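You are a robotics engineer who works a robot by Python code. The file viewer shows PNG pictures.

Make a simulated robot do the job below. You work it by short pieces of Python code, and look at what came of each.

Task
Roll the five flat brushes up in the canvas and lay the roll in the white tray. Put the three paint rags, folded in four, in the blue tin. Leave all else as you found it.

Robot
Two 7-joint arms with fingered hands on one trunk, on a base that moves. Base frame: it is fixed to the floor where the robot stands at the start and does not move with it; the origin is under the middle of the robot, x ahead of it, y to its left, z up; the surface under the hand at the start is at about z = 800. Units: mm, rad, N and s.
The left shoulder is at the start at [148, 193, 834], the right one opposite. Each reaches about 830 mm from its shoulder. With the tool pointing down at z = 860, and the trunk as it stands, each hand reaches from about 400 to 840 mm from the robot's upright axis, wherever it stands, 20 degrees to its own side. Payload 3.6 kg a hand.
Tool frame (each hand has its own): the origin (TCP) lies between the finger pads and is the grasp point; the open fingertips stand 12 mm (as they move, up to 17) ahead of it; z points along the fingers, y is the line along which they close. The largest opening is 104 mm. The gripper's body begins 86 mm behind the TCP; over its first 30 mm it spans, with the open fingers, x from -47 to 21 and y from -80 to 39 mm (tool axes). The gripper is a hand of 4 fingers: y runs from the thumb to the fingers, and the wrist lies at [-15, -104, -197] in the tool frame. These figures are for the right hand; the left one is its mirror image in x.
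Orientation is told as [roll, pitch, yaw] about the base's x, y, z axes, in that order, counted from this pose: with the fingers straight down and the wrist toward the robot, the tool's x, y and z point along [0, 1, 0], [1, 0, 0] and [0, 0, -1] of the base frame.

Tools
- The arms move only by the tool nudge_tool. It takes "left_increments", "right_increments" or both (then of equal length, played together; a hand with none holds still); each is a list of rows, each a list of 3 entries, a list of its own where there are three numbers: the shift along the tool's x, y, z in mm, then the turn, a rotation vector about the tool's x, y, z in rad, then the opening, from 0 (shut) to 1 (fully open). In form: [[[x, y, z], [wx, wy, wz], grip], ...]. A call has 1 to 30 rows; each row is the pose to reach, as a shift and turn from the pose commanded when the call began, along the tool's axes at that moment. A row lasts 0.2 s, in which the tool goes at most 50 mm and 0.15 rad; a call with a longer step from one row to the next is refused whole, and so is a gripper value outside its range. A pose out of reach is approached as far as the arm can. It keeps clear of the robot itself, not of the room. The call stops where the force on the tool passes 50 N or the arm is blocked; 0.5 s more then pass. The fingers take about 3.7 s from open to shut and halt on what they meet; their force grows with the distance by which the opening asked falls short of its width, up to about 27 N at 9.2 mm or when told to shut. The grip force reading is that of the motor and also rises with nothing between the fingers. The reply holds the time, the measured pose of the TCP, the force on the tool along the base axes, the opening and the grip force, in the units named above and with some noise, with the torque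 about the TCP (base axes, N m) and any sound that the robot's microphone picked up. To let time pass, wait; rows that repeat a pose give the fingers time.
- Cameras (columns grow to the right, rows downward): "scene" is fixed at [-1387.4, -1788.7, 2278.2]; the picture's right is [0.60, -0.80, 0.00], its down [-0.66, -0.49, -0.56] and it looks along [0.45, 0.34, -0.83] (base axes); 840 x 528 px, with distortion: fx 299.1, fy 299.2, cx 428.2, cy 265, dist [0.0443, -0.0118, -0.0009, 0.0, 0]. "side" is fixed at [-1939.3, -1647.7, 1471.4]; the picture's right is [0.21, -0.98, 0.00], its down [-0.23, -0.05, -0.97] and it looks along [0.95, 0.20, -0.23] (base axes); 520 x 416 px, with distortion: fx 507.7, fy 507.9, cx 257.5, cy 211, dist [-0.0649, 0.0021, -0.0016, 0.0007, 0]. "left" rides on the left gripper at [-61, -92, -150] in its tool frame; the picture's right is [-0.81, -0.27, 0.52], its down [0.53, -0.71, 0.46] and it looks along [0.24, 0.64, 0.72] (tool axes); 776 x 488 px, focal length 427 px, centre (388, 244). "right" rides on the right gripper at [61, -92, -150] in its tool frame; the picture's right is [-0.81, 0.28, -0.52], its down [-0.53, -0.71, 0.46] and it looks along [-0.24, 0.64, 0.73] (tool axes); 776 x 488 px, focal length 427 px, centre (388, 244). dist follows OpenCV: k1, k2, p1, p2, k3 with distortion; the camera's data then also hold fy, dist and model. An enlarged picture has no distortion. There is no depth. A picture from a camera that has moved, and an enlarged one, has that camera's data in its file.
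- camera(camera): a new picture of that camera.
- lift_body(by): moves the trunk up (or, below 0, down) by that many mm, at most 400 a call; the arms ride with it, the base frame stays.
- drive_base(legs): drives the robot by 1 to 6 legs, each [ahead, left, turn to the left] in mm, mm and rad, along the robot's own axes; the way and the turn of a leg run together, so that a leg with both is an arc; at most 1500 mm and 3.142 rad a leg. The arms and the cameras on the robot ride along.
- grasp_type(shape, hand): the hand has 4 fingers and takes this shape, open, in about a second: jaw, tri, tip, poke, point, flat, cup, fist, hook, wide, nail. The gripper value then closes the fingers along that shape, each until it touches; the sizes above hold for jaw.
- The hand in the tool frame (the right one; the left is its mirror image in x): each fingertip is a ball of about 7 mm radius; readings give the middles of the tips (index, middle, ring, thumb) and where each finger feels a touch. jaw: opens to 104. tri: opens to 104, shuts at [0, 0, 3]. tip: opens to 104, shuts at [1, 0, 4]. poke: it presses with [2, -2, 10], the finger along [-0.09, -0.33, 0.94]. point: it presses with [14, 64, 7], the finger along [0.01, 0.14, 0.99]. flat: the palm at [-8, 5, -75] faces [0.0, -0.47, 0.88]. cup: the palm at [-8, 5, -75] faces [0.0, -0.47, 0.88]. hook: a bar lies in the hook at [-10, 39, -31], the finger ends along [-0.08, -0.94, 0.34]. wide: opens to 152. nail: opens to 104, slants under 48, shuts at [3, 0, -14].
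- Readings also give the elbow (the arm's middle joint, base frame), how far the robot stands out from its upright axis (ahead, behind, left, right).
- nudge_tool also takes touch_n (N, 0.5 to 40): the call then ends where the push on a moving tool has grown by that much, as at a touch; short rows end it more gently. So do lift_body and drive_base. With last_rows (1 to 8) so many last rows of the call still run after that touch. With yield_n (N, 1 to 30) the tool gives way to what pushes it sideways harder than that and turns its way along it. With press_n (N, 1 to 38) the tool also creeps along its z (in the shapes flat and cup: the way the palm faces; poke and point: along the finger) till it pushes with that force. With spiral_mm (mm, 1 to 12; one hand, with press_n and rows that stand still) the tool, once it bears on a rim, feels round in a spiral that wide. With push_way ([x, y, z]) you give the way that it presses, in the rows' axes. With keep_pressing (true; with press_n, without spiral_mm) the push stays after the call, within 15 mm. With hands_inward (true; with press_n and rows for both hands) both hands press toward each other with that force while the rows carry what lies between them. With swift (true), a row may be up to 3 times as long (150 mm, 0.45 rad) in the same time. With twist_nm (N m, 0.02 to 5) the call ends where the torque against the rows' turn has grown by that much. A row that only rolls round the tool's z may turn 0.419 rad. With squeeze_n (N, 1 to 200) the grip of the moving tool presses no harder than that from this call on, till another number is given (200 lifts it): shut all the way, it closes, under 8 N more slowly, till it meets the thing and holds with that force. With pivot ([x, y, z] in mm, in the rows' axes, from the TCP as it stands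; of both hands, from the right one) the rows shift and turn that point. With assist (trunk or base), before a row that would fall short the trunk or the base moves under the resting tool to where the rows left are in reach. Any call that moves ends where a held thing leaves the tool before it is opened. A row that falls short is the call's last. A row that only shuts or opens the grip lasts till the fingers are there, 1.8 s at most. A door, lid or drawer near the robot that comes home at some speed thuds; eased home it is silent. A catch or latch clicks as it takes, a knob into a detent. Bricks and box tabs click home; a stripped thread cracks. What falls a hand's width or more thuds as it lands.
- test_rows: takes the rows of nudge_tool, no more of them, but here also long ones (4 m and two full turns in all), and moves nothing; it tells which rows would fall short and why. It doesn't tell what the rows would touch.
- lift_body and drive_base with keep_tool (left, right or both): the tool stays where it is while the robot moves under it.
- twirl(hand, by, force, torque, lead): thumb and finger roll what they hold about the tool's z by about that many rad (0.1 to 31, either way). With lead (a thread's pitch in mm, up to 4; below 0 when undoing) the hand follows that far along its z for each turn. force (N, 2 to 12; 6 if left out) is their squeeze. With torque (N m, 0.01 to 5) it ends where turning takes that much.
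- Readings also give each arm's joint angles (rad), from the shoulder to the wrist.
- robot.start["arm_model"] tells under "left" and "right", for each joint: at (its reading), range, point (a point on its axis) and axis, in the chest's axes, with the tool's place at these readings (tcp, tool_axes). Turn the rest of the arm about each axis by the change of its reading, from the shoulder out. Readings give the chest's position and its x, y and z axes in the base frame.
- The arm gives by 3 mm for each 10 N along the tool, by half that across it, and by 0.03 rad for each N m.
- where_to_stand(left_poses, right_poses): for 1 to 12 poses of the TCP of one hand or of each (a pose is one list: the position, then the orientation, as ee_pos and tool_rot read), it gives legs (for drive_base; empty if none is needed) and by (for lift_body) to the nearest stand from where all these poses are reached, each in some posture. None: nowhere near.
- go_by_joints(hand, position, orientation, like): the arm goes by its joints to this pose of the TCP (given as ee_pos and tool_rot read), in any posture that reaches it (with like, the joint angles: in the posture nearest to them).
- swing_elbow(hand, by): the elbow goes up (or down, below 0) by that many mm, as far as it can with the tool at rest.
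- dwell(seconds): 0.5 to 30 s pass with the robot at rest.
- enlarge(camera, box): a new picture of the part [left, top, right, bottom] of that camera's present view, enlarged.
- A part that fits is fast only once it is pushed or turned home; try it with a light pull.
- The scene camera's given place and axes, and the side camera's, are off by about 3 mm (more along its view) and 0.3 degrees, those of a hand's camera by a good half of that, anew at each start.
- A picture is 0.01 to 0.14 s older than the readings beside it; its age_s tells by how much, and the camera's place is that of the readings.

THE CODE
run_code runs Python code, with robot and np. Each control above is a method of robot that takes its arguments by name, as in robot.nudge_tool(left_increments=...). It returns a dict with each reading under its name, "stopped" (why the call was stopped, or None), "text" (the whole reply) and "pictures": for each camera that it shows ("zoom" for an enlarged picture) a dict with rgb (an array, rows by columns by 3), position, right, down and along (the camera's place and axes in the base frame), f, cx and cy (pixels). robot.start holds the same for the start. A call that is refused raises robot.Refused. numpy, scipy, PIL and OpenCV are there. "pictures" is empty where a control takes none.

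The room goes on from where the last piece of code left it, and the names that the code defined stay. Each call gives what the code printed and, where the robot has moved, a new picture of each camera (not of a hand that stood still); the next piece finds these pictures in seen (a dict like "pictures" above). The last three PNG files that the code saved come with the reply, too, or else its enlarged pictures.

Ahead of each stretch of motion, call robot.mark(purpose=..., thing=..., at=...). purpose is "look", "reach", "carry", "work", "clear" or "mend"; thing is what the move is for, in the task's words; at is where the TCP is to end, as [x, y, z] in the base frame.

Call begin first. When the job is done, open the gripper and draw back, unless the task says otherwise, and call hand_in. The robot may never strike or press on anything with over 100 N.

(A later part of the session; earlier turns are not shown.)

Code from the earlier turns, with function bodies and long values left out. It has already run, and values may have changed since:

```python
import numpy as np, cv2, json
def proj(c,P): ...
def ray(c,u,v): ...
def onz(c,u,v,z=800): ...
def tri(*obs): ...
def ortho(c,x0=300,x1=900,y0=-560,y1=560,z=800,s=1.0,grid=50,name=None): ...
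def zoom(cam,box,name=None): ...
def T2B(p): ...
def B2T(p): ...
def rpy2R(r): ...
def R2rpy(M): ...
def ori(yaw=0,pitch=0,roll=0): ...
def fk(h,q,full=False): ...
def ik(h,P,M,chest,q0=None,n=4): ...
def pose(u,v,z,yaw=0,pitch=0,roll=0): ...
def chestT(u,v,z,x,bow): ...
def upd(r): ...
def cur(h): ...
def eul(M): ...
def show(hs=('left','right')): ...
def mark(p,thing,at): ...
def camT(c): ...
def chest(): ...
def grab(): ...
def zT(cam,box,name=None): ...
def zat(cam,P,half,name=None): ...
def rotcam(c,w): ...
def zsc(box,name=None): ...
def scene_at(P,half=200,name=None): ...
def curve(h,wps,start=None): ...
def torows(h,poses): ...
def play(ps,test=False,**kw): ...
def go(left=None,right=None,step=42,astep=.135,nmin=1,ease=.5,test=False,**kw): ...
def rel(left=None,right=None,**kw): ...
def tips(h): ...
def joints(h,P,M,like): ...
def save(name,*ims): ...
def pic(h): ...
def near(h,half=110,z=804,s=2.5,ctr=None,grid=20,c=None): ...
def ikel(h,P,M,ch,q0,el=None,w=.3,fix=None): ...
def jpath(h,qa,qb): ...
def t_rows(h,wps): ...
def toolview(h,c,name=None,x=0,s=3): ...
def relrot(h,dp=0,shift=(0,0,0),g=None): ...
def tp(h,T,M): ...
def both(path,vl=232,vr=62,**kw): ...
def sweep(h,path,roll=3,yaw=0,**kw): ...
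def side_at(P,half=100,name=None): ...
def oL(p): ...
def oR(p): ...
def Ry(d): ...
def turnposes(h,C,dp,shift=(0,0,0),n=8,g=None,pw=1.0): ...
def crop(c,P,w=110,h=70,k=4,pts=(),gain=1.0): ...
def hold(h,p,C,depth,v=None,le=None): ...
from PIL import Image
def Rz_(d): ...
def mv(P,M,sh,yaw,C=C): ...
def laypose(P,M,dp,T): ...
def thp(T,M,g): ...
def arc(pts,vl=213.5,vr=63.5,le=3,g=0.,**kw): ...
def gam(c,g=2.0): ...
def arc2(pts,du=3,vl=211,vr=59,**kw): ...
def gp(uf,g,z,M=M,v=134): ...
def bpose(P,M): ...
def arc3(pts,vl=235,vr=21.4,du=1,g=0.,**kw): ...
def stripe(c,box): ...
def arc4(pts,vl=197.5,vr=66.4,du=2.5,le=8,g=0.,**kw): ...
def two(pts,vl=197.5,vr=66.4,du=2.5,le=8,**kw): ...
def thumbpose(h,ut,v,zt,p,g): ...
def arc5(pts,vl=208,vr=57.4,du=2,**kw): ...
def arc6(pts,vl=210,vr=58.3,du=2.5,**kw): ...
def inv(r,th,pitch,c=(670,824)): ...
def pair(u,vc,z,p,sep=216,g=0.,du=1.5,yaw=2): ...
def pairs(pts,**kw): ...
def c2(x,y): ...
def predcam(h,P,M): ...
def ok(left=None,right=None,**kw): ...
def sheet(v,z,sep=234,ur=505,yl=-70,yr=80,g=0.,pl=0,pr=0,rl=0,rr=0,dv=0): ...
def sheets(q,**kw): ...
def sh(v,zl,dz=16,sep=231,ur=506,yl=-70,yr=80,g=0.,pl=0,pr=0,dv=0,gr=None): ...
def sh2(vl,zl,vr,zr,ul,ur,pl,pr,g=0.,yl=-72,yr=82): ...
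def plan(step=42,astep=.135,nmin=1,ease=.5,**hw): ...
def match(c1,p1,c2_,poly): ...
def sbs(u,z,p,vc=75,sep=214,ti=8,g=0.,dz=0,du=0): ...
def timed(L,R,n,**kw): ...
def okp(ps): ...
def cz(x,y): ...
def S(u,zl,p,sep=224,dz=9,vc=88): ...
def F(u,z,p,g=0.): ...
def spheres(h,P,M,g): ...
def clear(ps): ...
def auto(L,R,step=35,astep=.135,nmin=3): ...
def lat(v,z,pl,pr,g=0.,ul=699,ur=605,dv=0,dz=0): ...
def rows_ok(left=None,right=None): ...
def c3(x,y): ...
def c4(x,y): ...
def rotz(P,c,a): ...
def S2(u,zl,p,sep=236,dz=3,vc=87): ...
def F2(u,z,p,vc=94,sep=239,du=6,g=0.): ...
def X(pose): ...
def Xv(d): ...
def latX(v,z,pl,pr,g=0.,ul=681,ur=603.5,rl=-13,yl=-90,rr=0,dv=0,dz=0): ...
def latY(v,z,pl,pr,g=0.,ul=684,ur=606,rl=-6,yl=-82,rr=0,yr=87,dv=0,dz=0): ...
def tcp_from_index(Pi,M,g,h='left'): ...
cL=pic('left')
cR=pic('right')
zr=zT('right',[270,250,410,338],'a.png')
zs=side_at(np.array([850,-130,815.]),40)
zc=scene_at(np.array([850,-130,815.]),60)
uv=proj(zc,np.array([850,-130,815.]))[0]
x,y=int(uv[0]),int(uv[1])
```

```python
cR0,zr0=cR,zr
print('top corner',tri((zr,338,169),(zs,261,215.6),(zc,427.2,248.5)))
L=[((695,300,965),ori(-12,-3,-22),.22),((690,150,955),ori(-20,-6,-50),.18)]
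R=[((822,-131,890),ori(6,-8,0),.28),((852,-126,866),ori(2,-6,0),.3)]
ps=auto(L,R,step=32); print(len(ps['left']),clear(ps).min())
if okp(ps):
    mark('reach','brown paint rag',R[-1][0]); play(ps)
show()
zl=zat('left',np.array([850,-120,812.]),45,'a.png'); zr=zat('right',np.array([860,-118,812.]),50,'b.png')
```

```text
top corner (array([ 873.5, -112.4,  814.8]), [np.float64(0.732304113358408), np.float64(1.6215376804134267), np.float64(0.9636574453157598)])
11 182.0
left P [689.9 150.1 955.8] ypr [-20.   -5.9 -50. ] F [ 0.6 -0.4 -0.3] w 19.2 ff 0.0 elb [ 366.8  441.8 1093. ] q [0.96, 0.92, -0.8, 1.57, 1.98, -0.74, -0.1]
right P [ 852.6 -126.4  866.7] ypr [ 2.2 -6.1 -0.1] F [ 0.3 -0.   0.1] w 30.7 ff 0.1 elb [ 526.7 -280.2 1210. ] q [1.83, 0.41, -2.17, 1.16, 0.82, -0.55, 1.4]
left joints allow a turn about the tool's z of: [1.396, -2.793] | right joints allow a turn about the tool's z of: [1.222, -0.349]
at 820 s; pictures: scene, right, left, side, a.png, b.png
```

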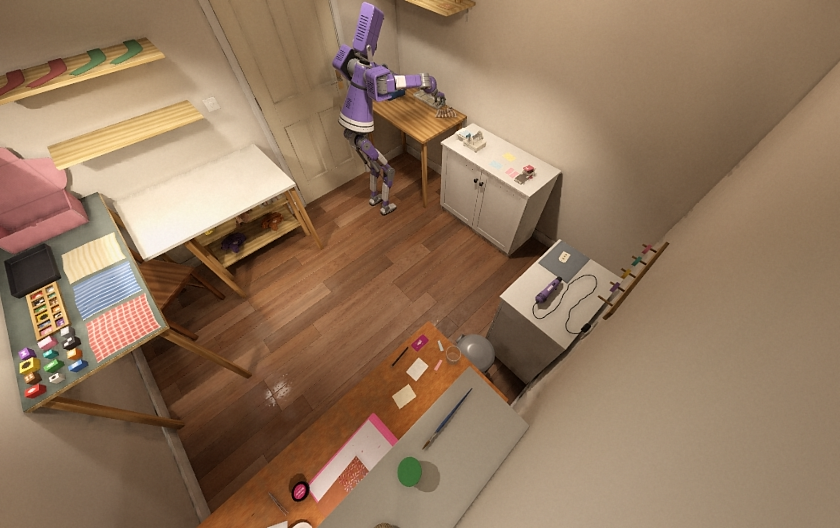

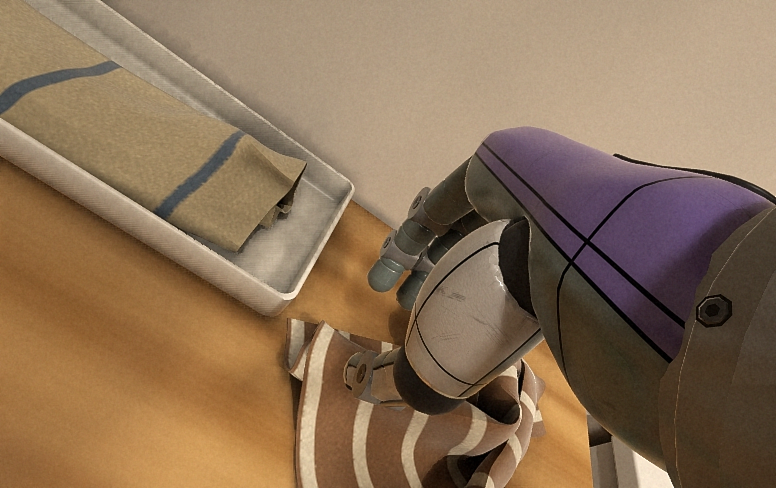

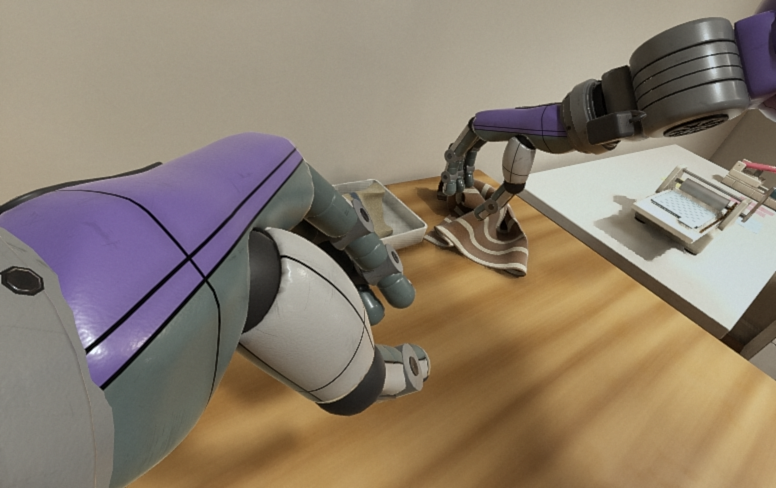

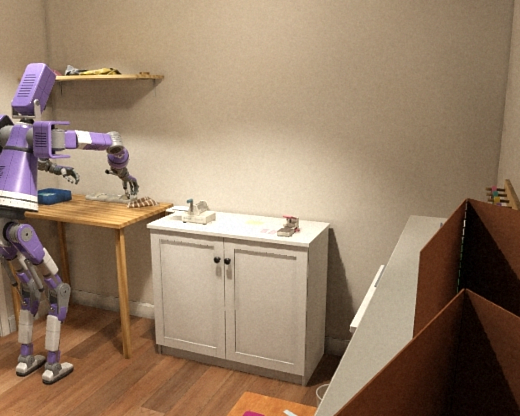

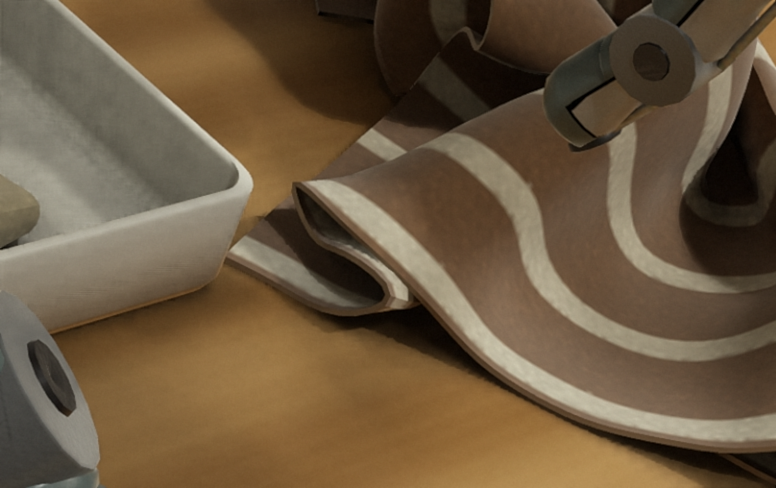

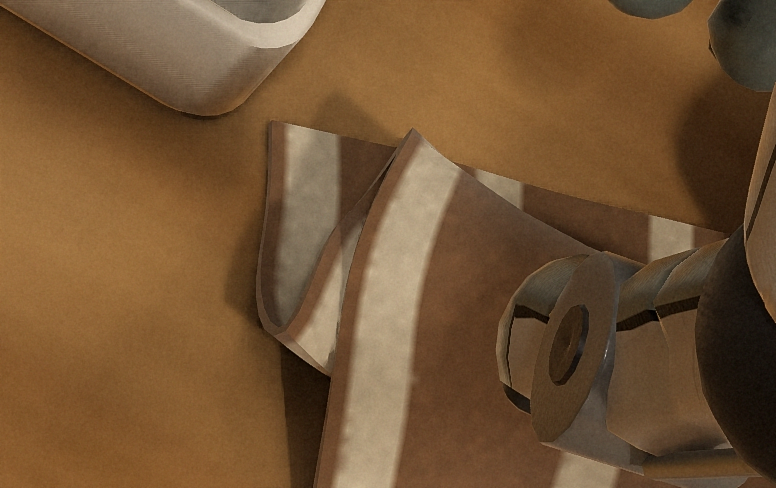

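```python
print('apex',tri((zl,295,184),(zr,414,129)),'corner',tri((zl,227,259),(zr,271,122)),'kink',tri((zl,390,300),(zr,272,333)))
print('edge',[match(zl,p,zr,[(414,129),(385,180),(360,240),(340,320),(328,400),(316,487)]) for p in [(340,213),(385,255),(420,295),(460,340)]])
print('stripe2 on apex line',tri((zl,415,150),(zr0,520,312)))
for P in [(866,-124,816),(872,-124,813),(866,-124,813)]:
    print(P,[ok(None,[(np.array(P)+[0,0,20],ori(0,p,0),.32),(P,ori(0,p,0),.32)]) for p in (0,6,12)])
```

```text
apex (array([ 874.1, -114. ,  813.4]), [np.float64(1.6315441734054552), np.float64(1.6315441734055476)]) corner (array([871.8, -98.6, 800.3]), [np.float64(1.7254893913504485), np.float64(1.7254893913501435)]) kink (array([ 840.7, -109.5,  810.8]), [np.float64(1.4324328676225841), np.float64(1.432432867622922)])
edge [(array([ 859.5, -113.1,  815.3]), np.float64(0.1)), (array([ 847.9, -115.6,  813.1]), np.float64(0.1)), (array([ 839.7, -119.7,  808.5]), np.float64(0.1)), (array([ 831. , -124.2,  803.5]), np.float64(0.8))]
stripe2 on apex line (array([ 868.7, -141.7,  819.2]), [np.float64(1.273735630247277), np.float64(1.2737356302471226)])
right hand would fall short: row 4, 5 (row 4: the arm is stretched; short by 7.0 mm and 0.0 rad; the last pose is in reach with the trunk moved by -100.0 mm; with assist the robot looks for a place from which the rows are in reach)
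(866, -124, 816) [True, True, False]
right hand would fall short: row 4, 5 (row 4: the arm is stretched; short by 15.0 mm and 0.035 rad; the last pose is in reach with the trunk moved by -150.0 mm; with assist the robot looks for a place from which the rows are in reach)
(872, -124, 813) [True, True, False]
right hand would fall short: row 4, 5 (row 4: the arm is stretched; short by 9.0 mm and 0.017 rad; the last pose is in reach with the trunk moved by -100.0 mm; with assist the robot looks for a place from which the rows are in reach)
(866, -124, 813) [True, True, False]
at 820 s; pictures: scene, side
```

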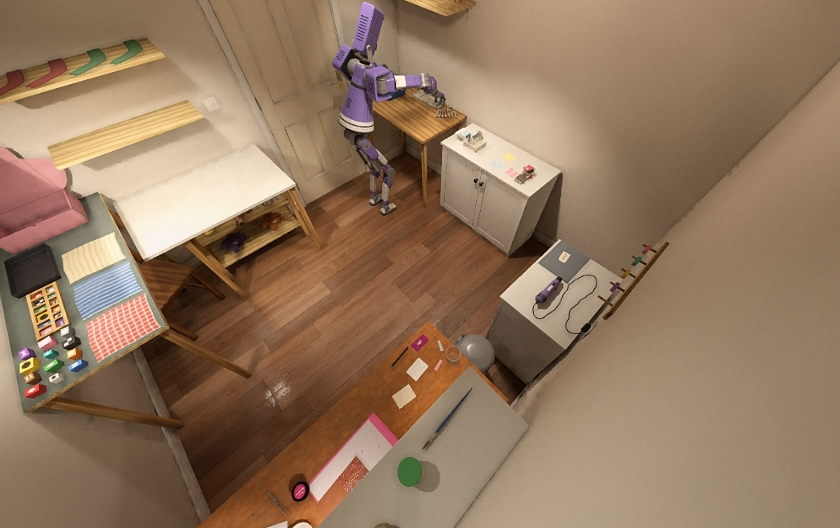

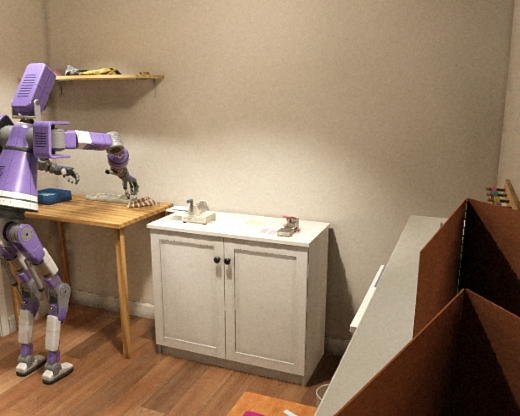

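```python
M=ori(-2,0,0)
R=[((861,-128,842),ori(-1,-3,0),.4),((863,-129,815.5),M,.42)]
if ok(None,R,step=14):
    mark('reach','brown paint rag',R[-1][0]); go(None,R,step=12,nmin=6)
show(['right']); print(tips('right'))
zl=zat('left',np.array([860,-120,812.]),45,'a.png'); zr=zat('right',np.array([860,-122,812.]),50,'b.png')
```

```text
right P [ 862.1 -128.2  814.8] ypr [-2.3 -0.2  0.2] F [ 0.1 -0.2  0.3] w 41.4 ff 0.0 elb [ 529.3 -233.  1165. ] q [1.69, 0.26, -2.14, 0.79, 1.18, -0.51, 1.08]
right joints allow a turn about the tool's z of: [0.698, -0.175]
[[ 891.5 -123.1  810.7]
 [ 890.7 -140.6  811.3]
 [ 889.4 -157.2  814. ]
 [ 831.7 -126.9  812.1]]
at 821 s; pictures: scene, right, side, a.png, b.png
```

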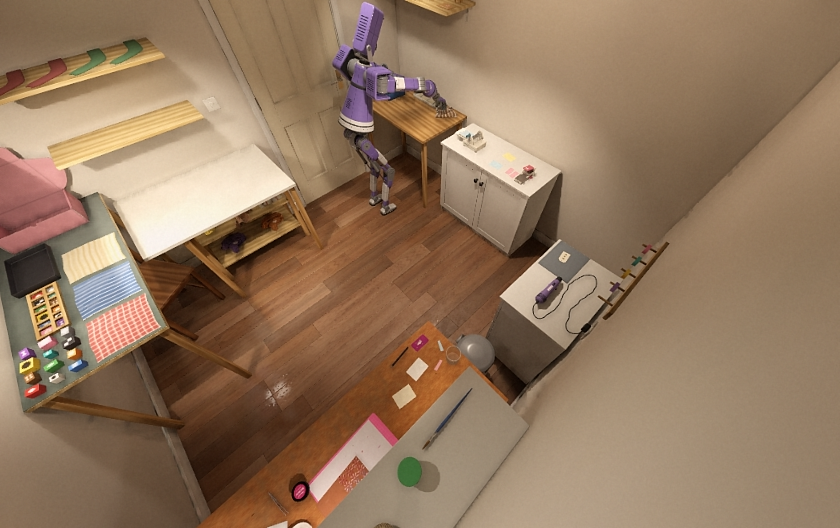

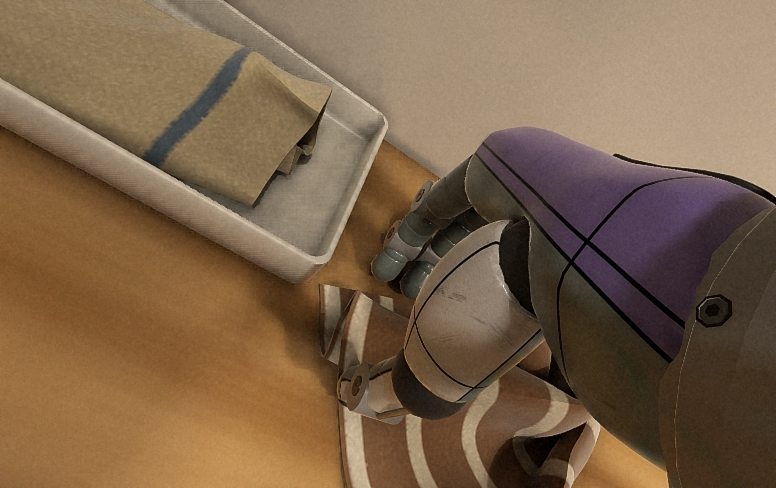

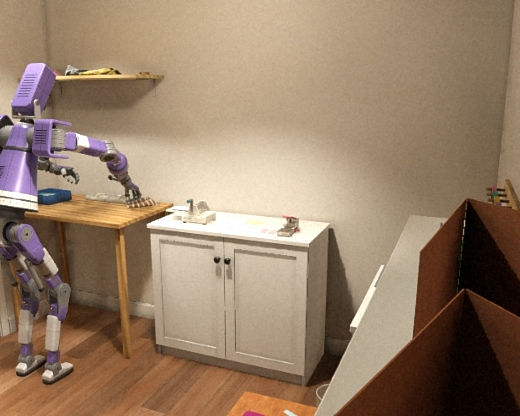

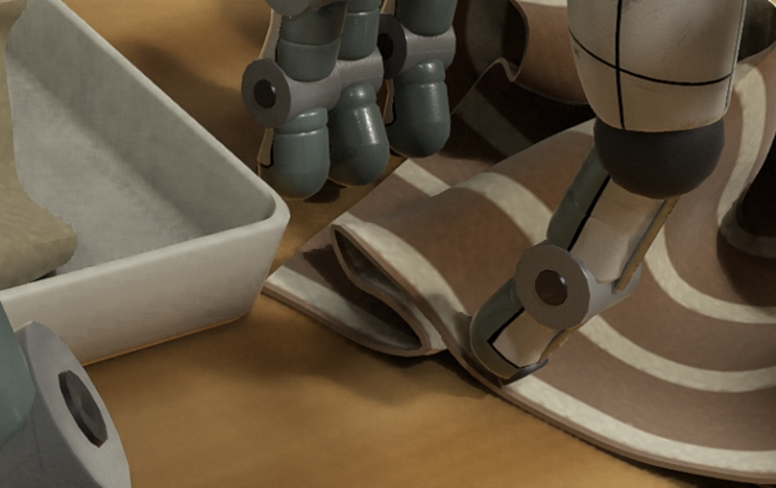

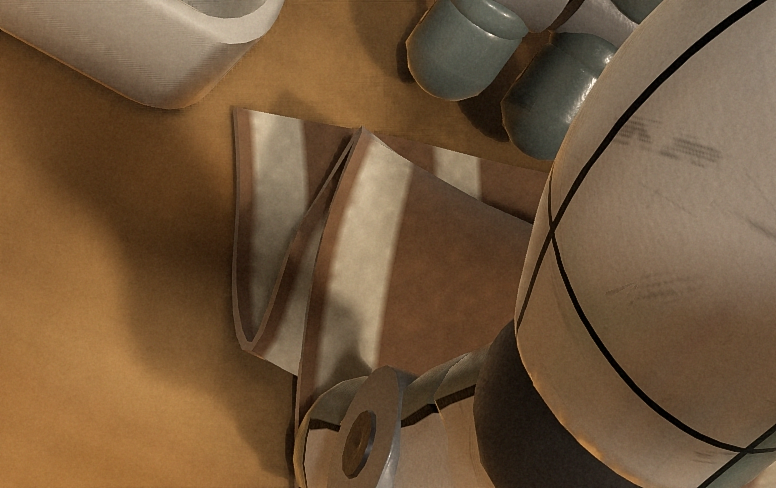

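```python
rel(right=[(np.array([-8,-5,0])*min(1,k/6),.42*(1-k/8)) for k in range(1,9)]+[((-8,-5,0),0)]*2,squeeze_n=18)
show(['right'])
mark('carry','brown paint rag',(835,-140,862))
go(None,[((851,-135,828),ori(-2,0,0),0),((835,-140,862),ori(0,0,0),0)],step=12)
show(['right']); print(tips('right'))
zl=zat('left',np.array([835,-135,835.]),70,'a.png'); zr=zat('right',np.array([835,-135,845.]),70,'b.png')
```

```text
right P [ 854.7 -133.6  815.2] ypr [-2.2 -0.3  0.1] F [0.4 0.2 0.6] w 10.1 ff 17.8 elb [ 528.5 -245.4 1171. ] q [1.7, 0.3, -2.15, 0.87, 1.11, -0.51, 1.16]
left_mean force: [0.66, -0.58, -0.46] | right_mean force: [0.24, -0.15, 0.24] | right joints allow a turn about the tool's z of: [0.698, -0.175]
right P [ 835.1 -140.6  862.3] ypr [-0.1  0.1  0. ] F [ 0.4 -0.3 -0.1] w 3.4 ff 18.2 elb [ 524.2 -288.8 1212. ] q [1.84, 0.44, -2.14, 1.16, 1.02, -0.6, 1.23]
right joints allow a turn about the tool's z of: [1.222, -0.175]
[[ 844.6 -134.8  857.5]
 [ 842.5 -151.1  860.4]
 [ 838.8 -168.7  861.3]
 [ 831.6 -139.6  861.6]]
at 826 s; pictures: scene, right, side, a.png, b.png
```

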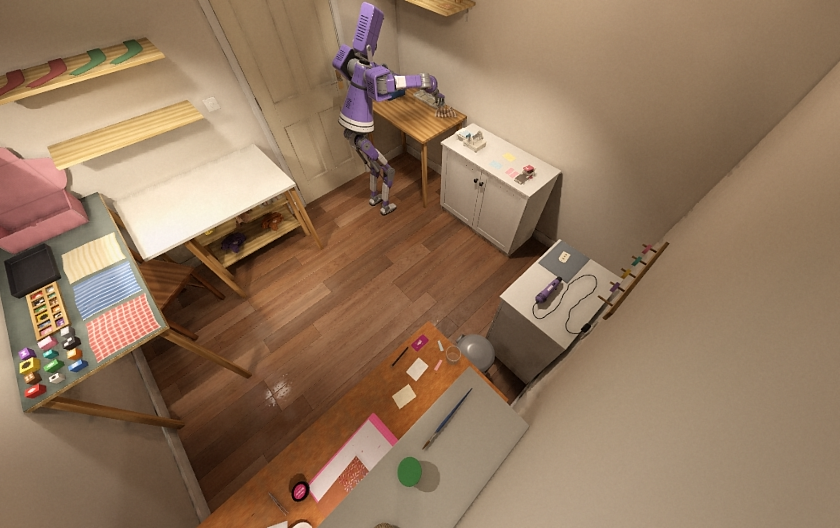

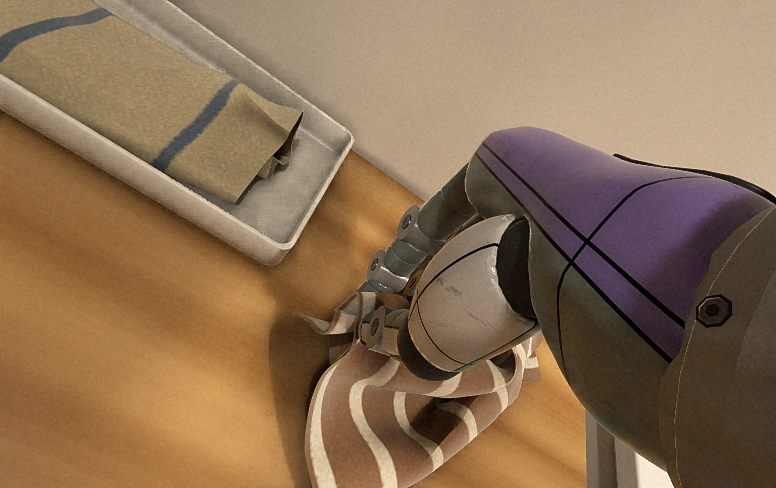

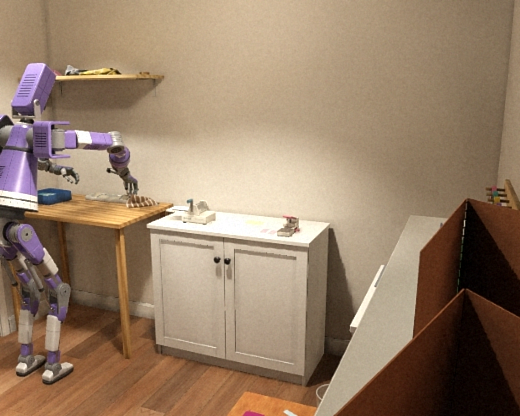

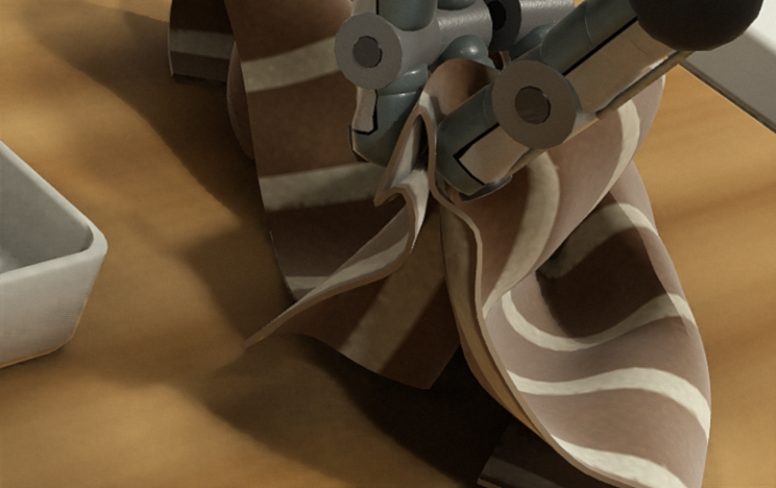

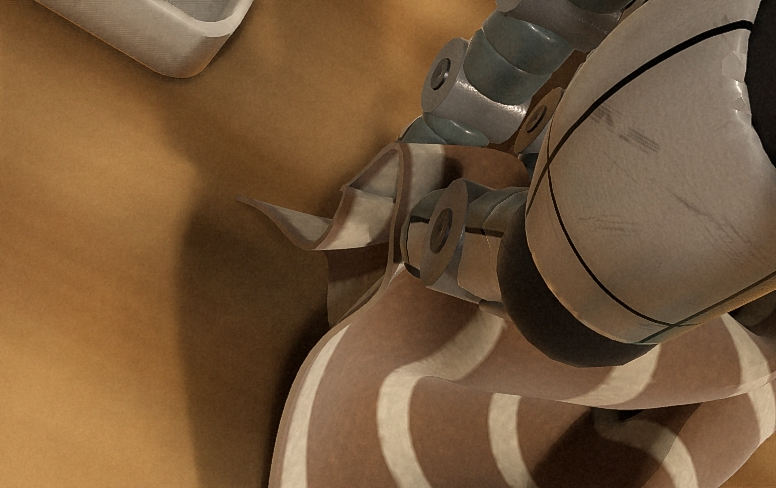

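```python
R=[((800,-150,950),ori(2,0,0),0),((735,-140,1070),ori(4,0,0),0),((685,-100,1145),ori(5,0,0),0),((662,-62,1160),ori(5,0,0),0)]
if ok(None,R,step=30):
    mark('carry','brown paint rag',R[-1][0]); go(None,R,step=28)
show(['right'])
```

```text
right P [ 662.5  -61.2 1160. ] ypr [ 5.   0.3 -0.3] F [-0.1 -0.3 -0.3] w 1.0 ff 18.8 elb [ 449.6 -348.1 1399.9] q [2.56, 0.66, -1.96, 2.07, 1.4, -1.19, 1.36]
right joints allow a turn about the tool's z of: [2.443, -3.491]
at 831 s; pictures: scene, right, side
```

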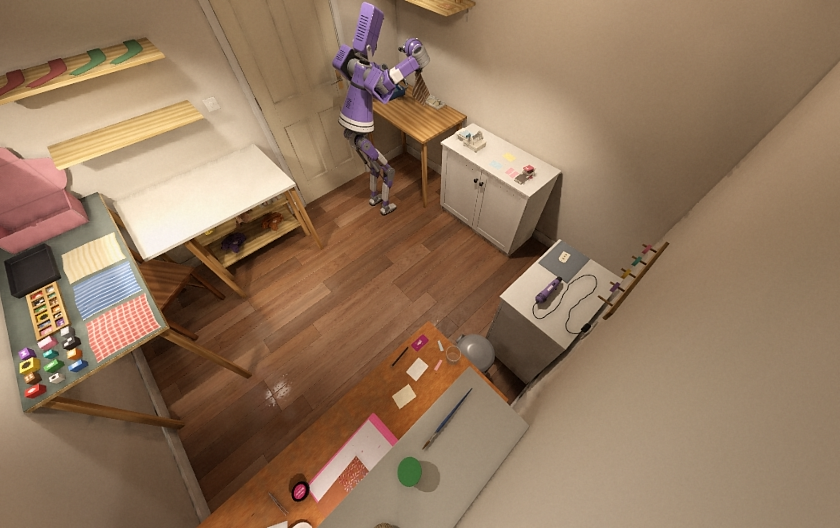

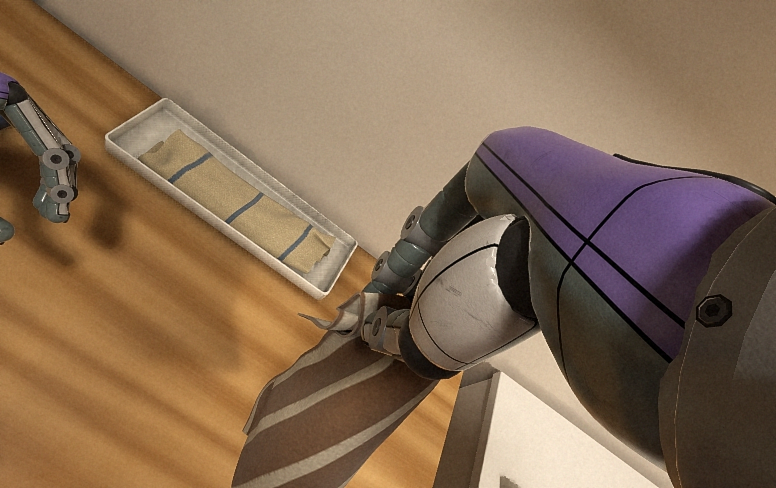

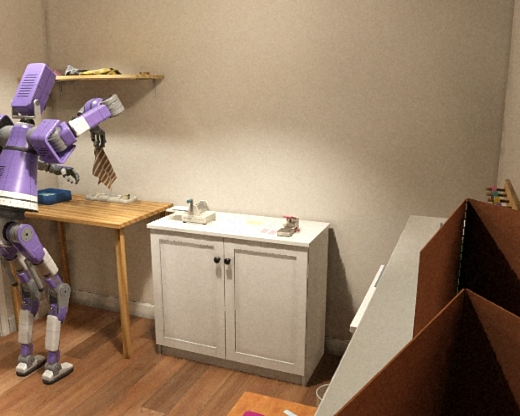

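```python
cL=pic('left'); cR=pic('right'); Image.fromarray(cL['rgb']).resize((1164,732)).save('a.png')
zs=side_at(np.array([660,-60,1000.]),240,'b.png'); Image.fromarray(cR['rgb']).resize((1164,732)).save('c.png')
```

```text
at 833 s; pictures: a.png, b.png, c.png
```

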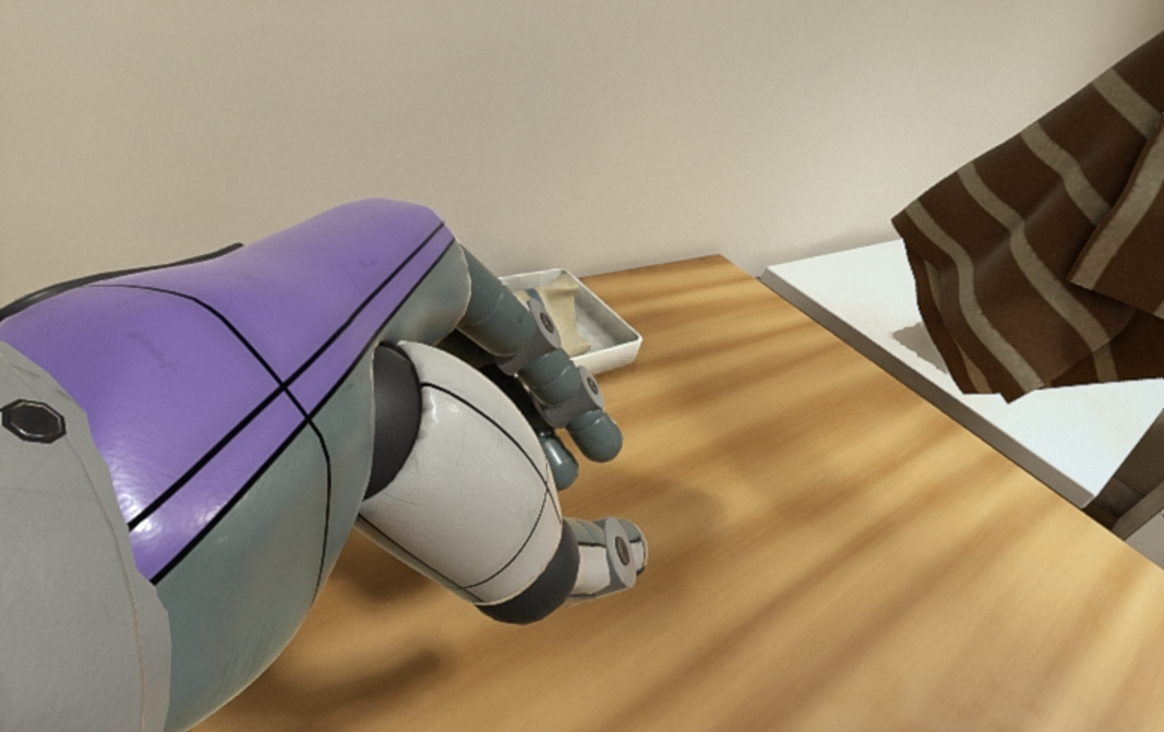

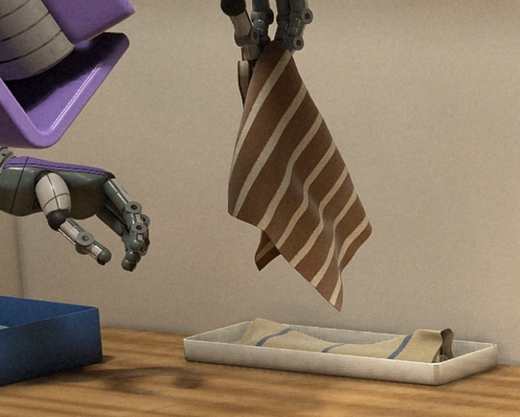

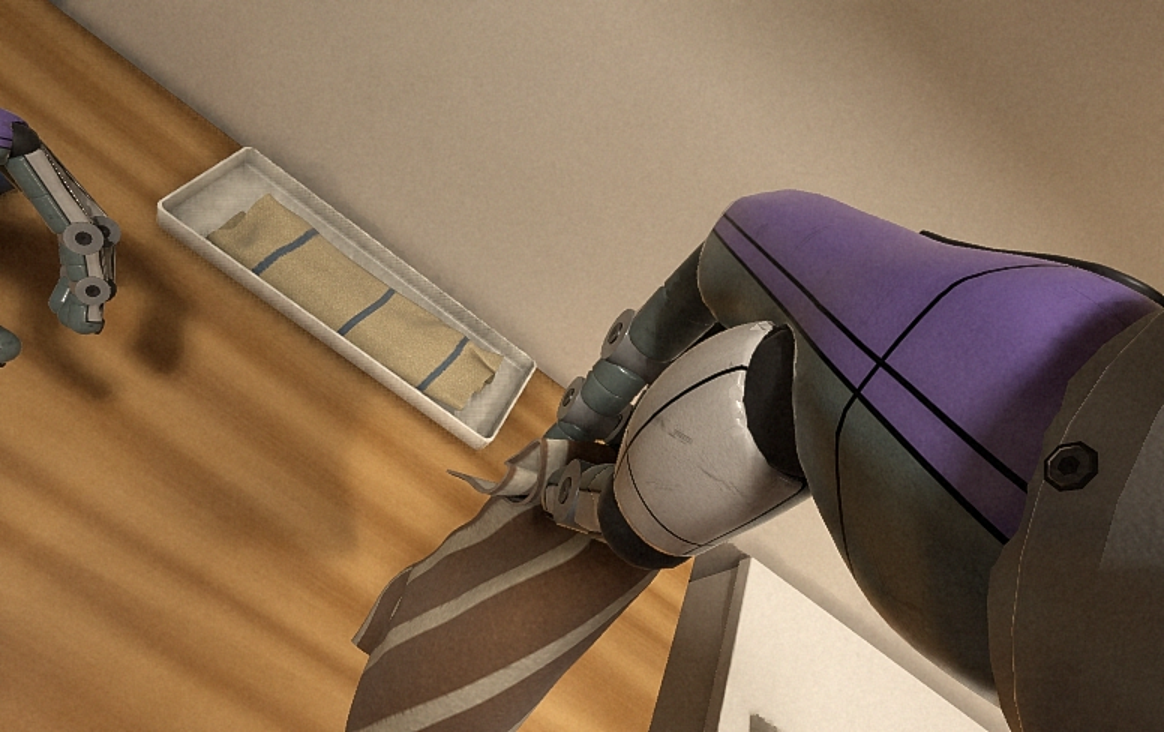

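```python
print('B',tri((cR,352/1.5,641/1.5),(cL,1069/1.5,279/1.5)),proj(zs,tri((cR,352/1.5,641/1.5),(cL,1069/1.5,279/1.5))[0])[0])
print('D',tri((zs,260,270),(cL,891/1.5,220/1.5)))
print('C',tri((zs,341,311),(cL,1008/1.5,403/1.5)),tri((zs,341,311),(cL,965/1.5,393/1.5)))
zl=zT('left',[500,90,776,280],'a.png'); zr=zT('right',[200,280,400,440],'b.png'); zc=scene_at(np.array([660,-60,1020.]),150,'c.png')
```

```text
B (array([ 644.1,  -51.1, 1014.7]), [np.float64(11.44039156345467), np.float64(11.440391563454918)]) [246.  210.4]
D (array([708.9, -22. , 978. ]), [np.float64(34.26854913560436), np.float64(34.268549135604225)])
C (array([ 651.6, -147.1,  922.3]), [np.float64(0.9851713333550166), np.float64(0.9851713333551184)]) (array([ 669.9, -132.8,  918.5]), [np.float64(0.3984513412397703), np.float64(0.39845134123980597)])
at 833 s; pictures: a.png, b.png, c.png
```

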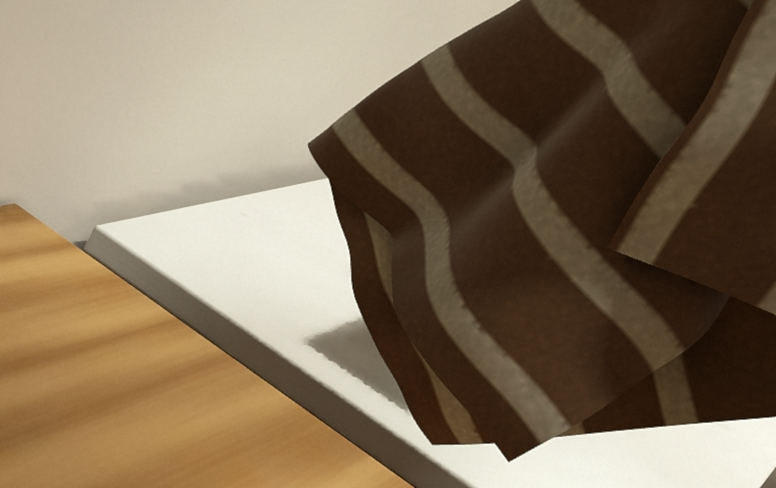

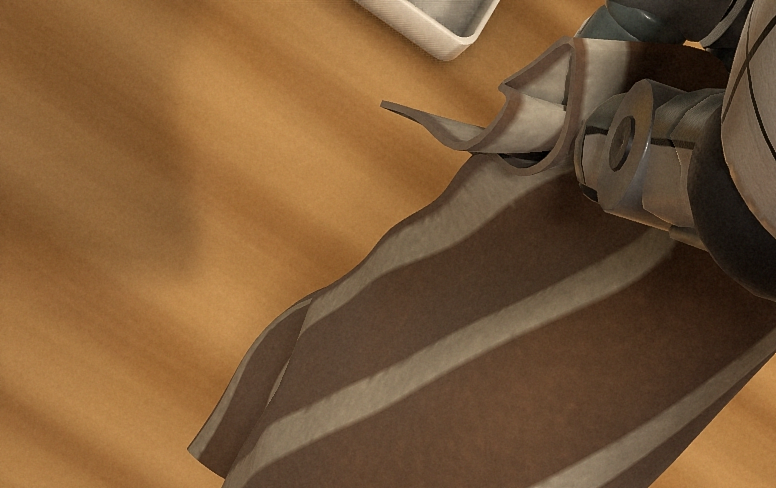

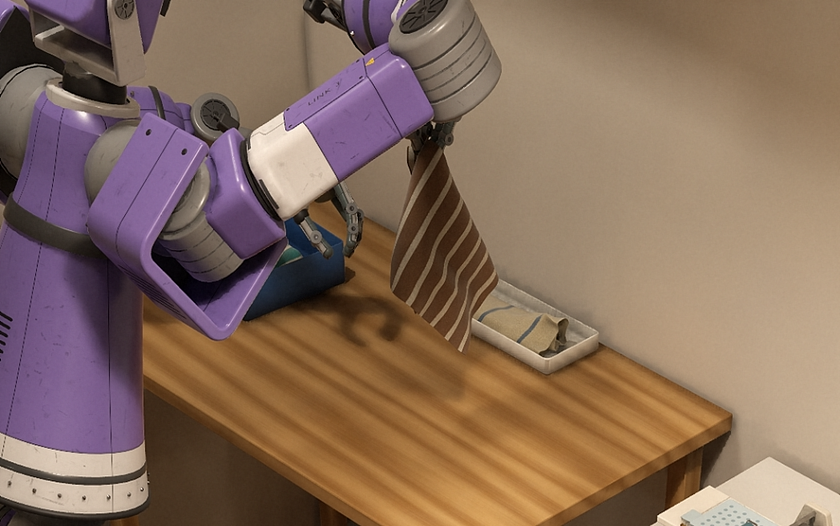

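```python
zs=side_at(np.array([660,-60,1000.]),240,'b.png')
B=tri((zl,611,250),(zr,189,450)); print('B',B,proj(zs,B[0])[0],proj(zc,B[0])[0])
D=tri((zs,260,270),(zl,508,461)); print('D',D,proj(zr,D[0])[0])
print('C',tri((zs,341,311),(zl,432,443)),'ridge',tri((zs,372,231),(zl,308,146)))
print('B via side',tri((zs,232,215),(zl,611,250)),tri((zs,232,215),(zr,189,450)),tri((zs,260,270),(zr,189,450)))
za=side_at(np.array([665,-40,1130.]),60); Image.fromarray(za['rgb'][100:320,150:370]).resize((880,880),Image.BICUBIC).save('a.png')
```

```text
B (array([ 644.2,  -51.4, 1013.8]), [np.float64(11.352977661403434), np.float64(11.352977661403367)]) [246.3 211.4] [409.2 267. ]
D (array([644. , -61.7, 957.2]), [np.float64(1.0756323849446603), np.float64(1.0756323849443157)]) [190.9 457.7]
C (array([ 670.5, -132.2,  918. ]), [np.float64(0.7061357650245895), np.float64(0.7061357650246961)]) ridge (array([ 751.3, -112.5,  983.9]), [np.float64(2.0607636644901297), np.float64(2.0607636644906426)])
B via side (array([ 650.8,  -31.5, 1014.4]), [np.float64(6.435809058762528), np.float64(6.435809058762775)]) (array([ 630.5,  -49.7, 1013.3]), [np.float64(3.010906678840725), np.float64(3.0109066788406365)]) (array([645.5, -60.6, 957.6]), [np.float64(0.47366256585726313), np.float64(0.4736625658572024)])
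at 833 s; pictures: b.png, a.png
```

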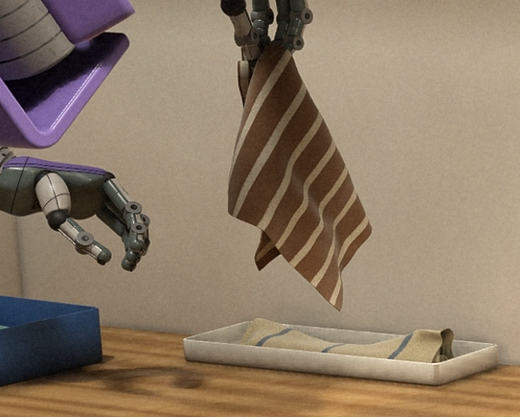

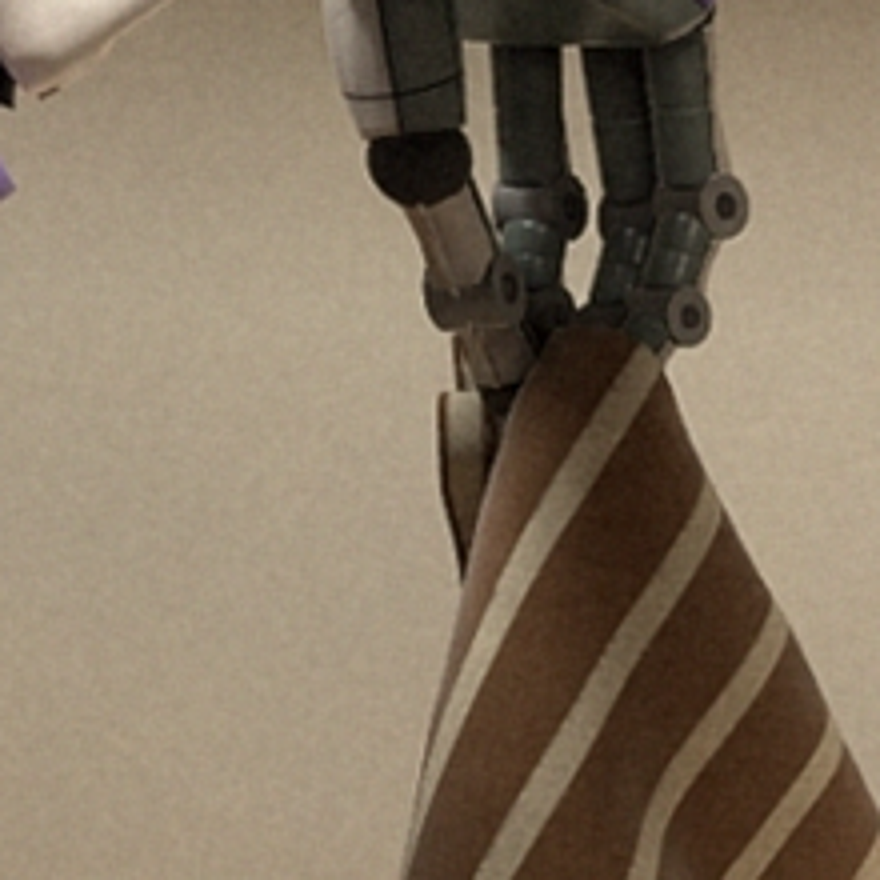

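```python
zc2=scene_at(np.array([665,-40,1130.]),50); uv=proj(zc2,np.array([665,-40,1130.]))[0]; x,y=int(uv[0]),int(uv[1])
im=zc2['rgb'][y-50:y+50,x-60:x+60].copy(); im=np.array(Image.fromarray(im).resize((960,800),Image.BICUBIC))
for zz in (1100,1110,1120,1130,1140):
    P=onz(zr,381,103,zz); p=proj(zc2,P)[0]; print(zz,P.round(),p.round(1),proj(za,P)[0].round()); cv2.circle(im,(int((p[0]-x+60)*8),int((p[1]-y+50)*8)),4,(0,255,0),1)
Image.fromarray(im).save('a.png')
print(tri((zr,484,130),(za,260,199)),tri((zr,465,150),(za,260,205)),tri((zr,500,88),(za,264,185)))
```

```text
1100 [ 676.  -36. 1100.] [426.4 278.7] [270. 255.]
1110 [ 671.  -34. 1110.] [422.5 271.4] [265. 244.]
1120 [ 666.  -33. 1120.] [418.5 264. ] [259. 234.]
1130 [ 660.  -32. 1130.] [414.5 256.6] [253. 224.]
1140 [ 655.  -30. 1140.] [410.5 249.1] [247. 213.]
(array([ 655.4,  -44. , 1152.9]), [np.float64(1.8984817542898922), np.float64(1.8984817542899408)]) (array([ 654.2,  -44.3, 1147.5]), [np.float64(2.0226340009325536), np.float64(2.0226340009321455)]) (array([ 658.8,  -43.2, 1163.4]), [np.float64(5.168100954458476), np.float64(5.168100954458391)])
at 833 s; pictures: a.png
```

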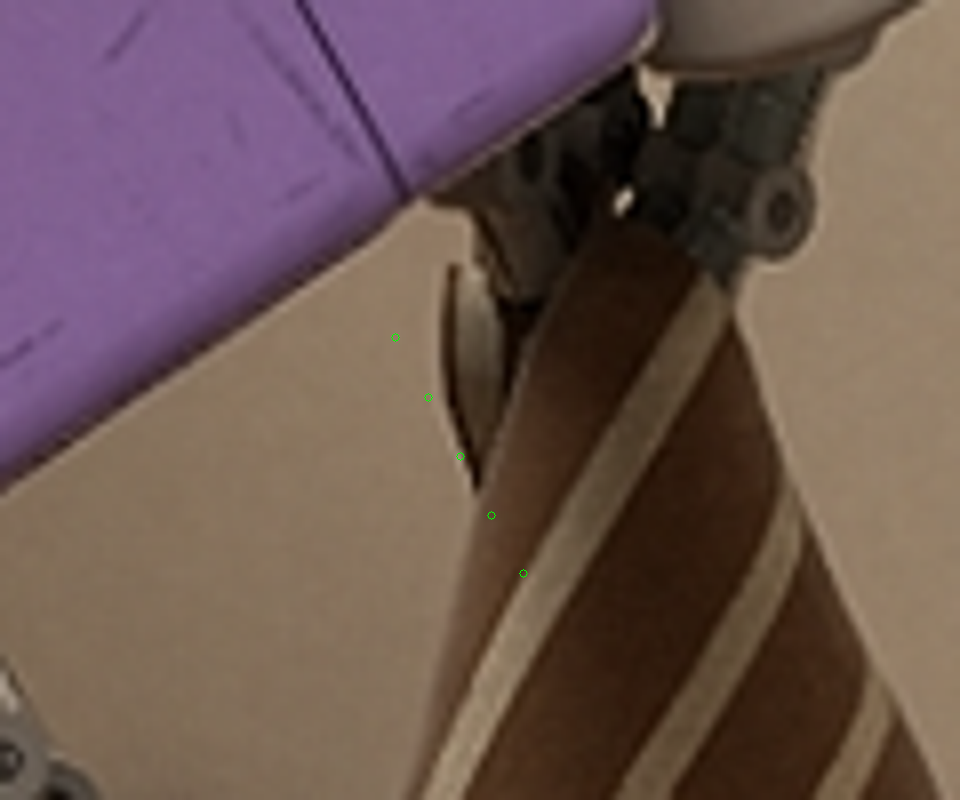

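```python
for yl,ln in [(0,-75),(-15,-75),(0,-60),(-15,-60),(-25,-70),(0,-88)]:
    M=ori(yl,0,ln); zt=M[:,2]; P=np.array([666,-43,1122.])
    L=[((685,100,1040),ori((yl-20)/2,-3,(ln-50)/2),.18),(P-zt*70,M,.17),(P,M,.17)]
    ps=auto(L,None,step=25); print(yl,ln,okp(ps),clear(ps)[-6:])
```

```text
0 -75 True [30. 23. 18. 15. 15. 17.]
-15 -75 True [29. 22. 17. 14. 14. 16.]
0 -60 True [16. 12.  9. 10. 13. 18.]
-15 -60 True [15. 11.  8.  9. 12. 17.]
-25 -70 True [23. 17. 13. 12. 13. 16.]
0 -88 True [44. 35. 27. 22. 19. 17.]
at 833 s; pictures: scene, side
```

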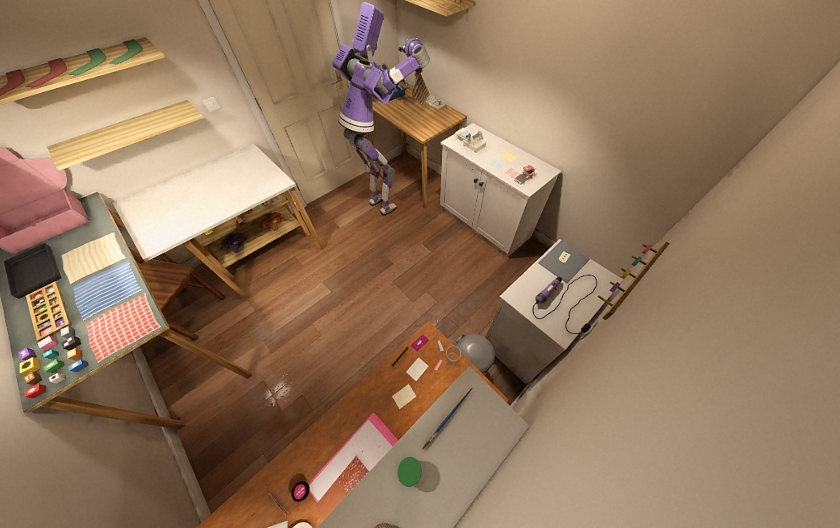

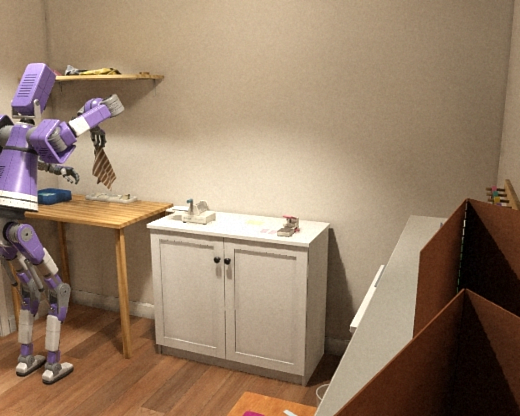

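```python
M=ori(0,0,-84); zt=M[:,2]; P=np.array([666,-43,1120.])
L=[((685,105,1040),ori(-10,-3,-68),.18),(P-zt*68,M,.17)]
mark('reach','brown paint rag',L[-1][0]); go(L,None,step=28)
show(['left'])
zl=zat('left',np.array([664,-45,1125.]),60,'a.png'); zr=zT('right',[260,270,420,371],'b.png')
```

```text
left P [ 665.6   24.7 1127.6] ypr [  0.    0.1 -84. ] F [ 0.6 -0.6 -0.8] w 18.3 ff 0.1 elb [ 373.4  439.  1095. ] q [0.99, 0.91, -0.86, 2.1, 0.99, -0.27, 1.6]
left joints allow a turn about the tool's z of: [6.283, -2.967]
at 836 s; pictures: scene, left, side, a.png, b.png
```

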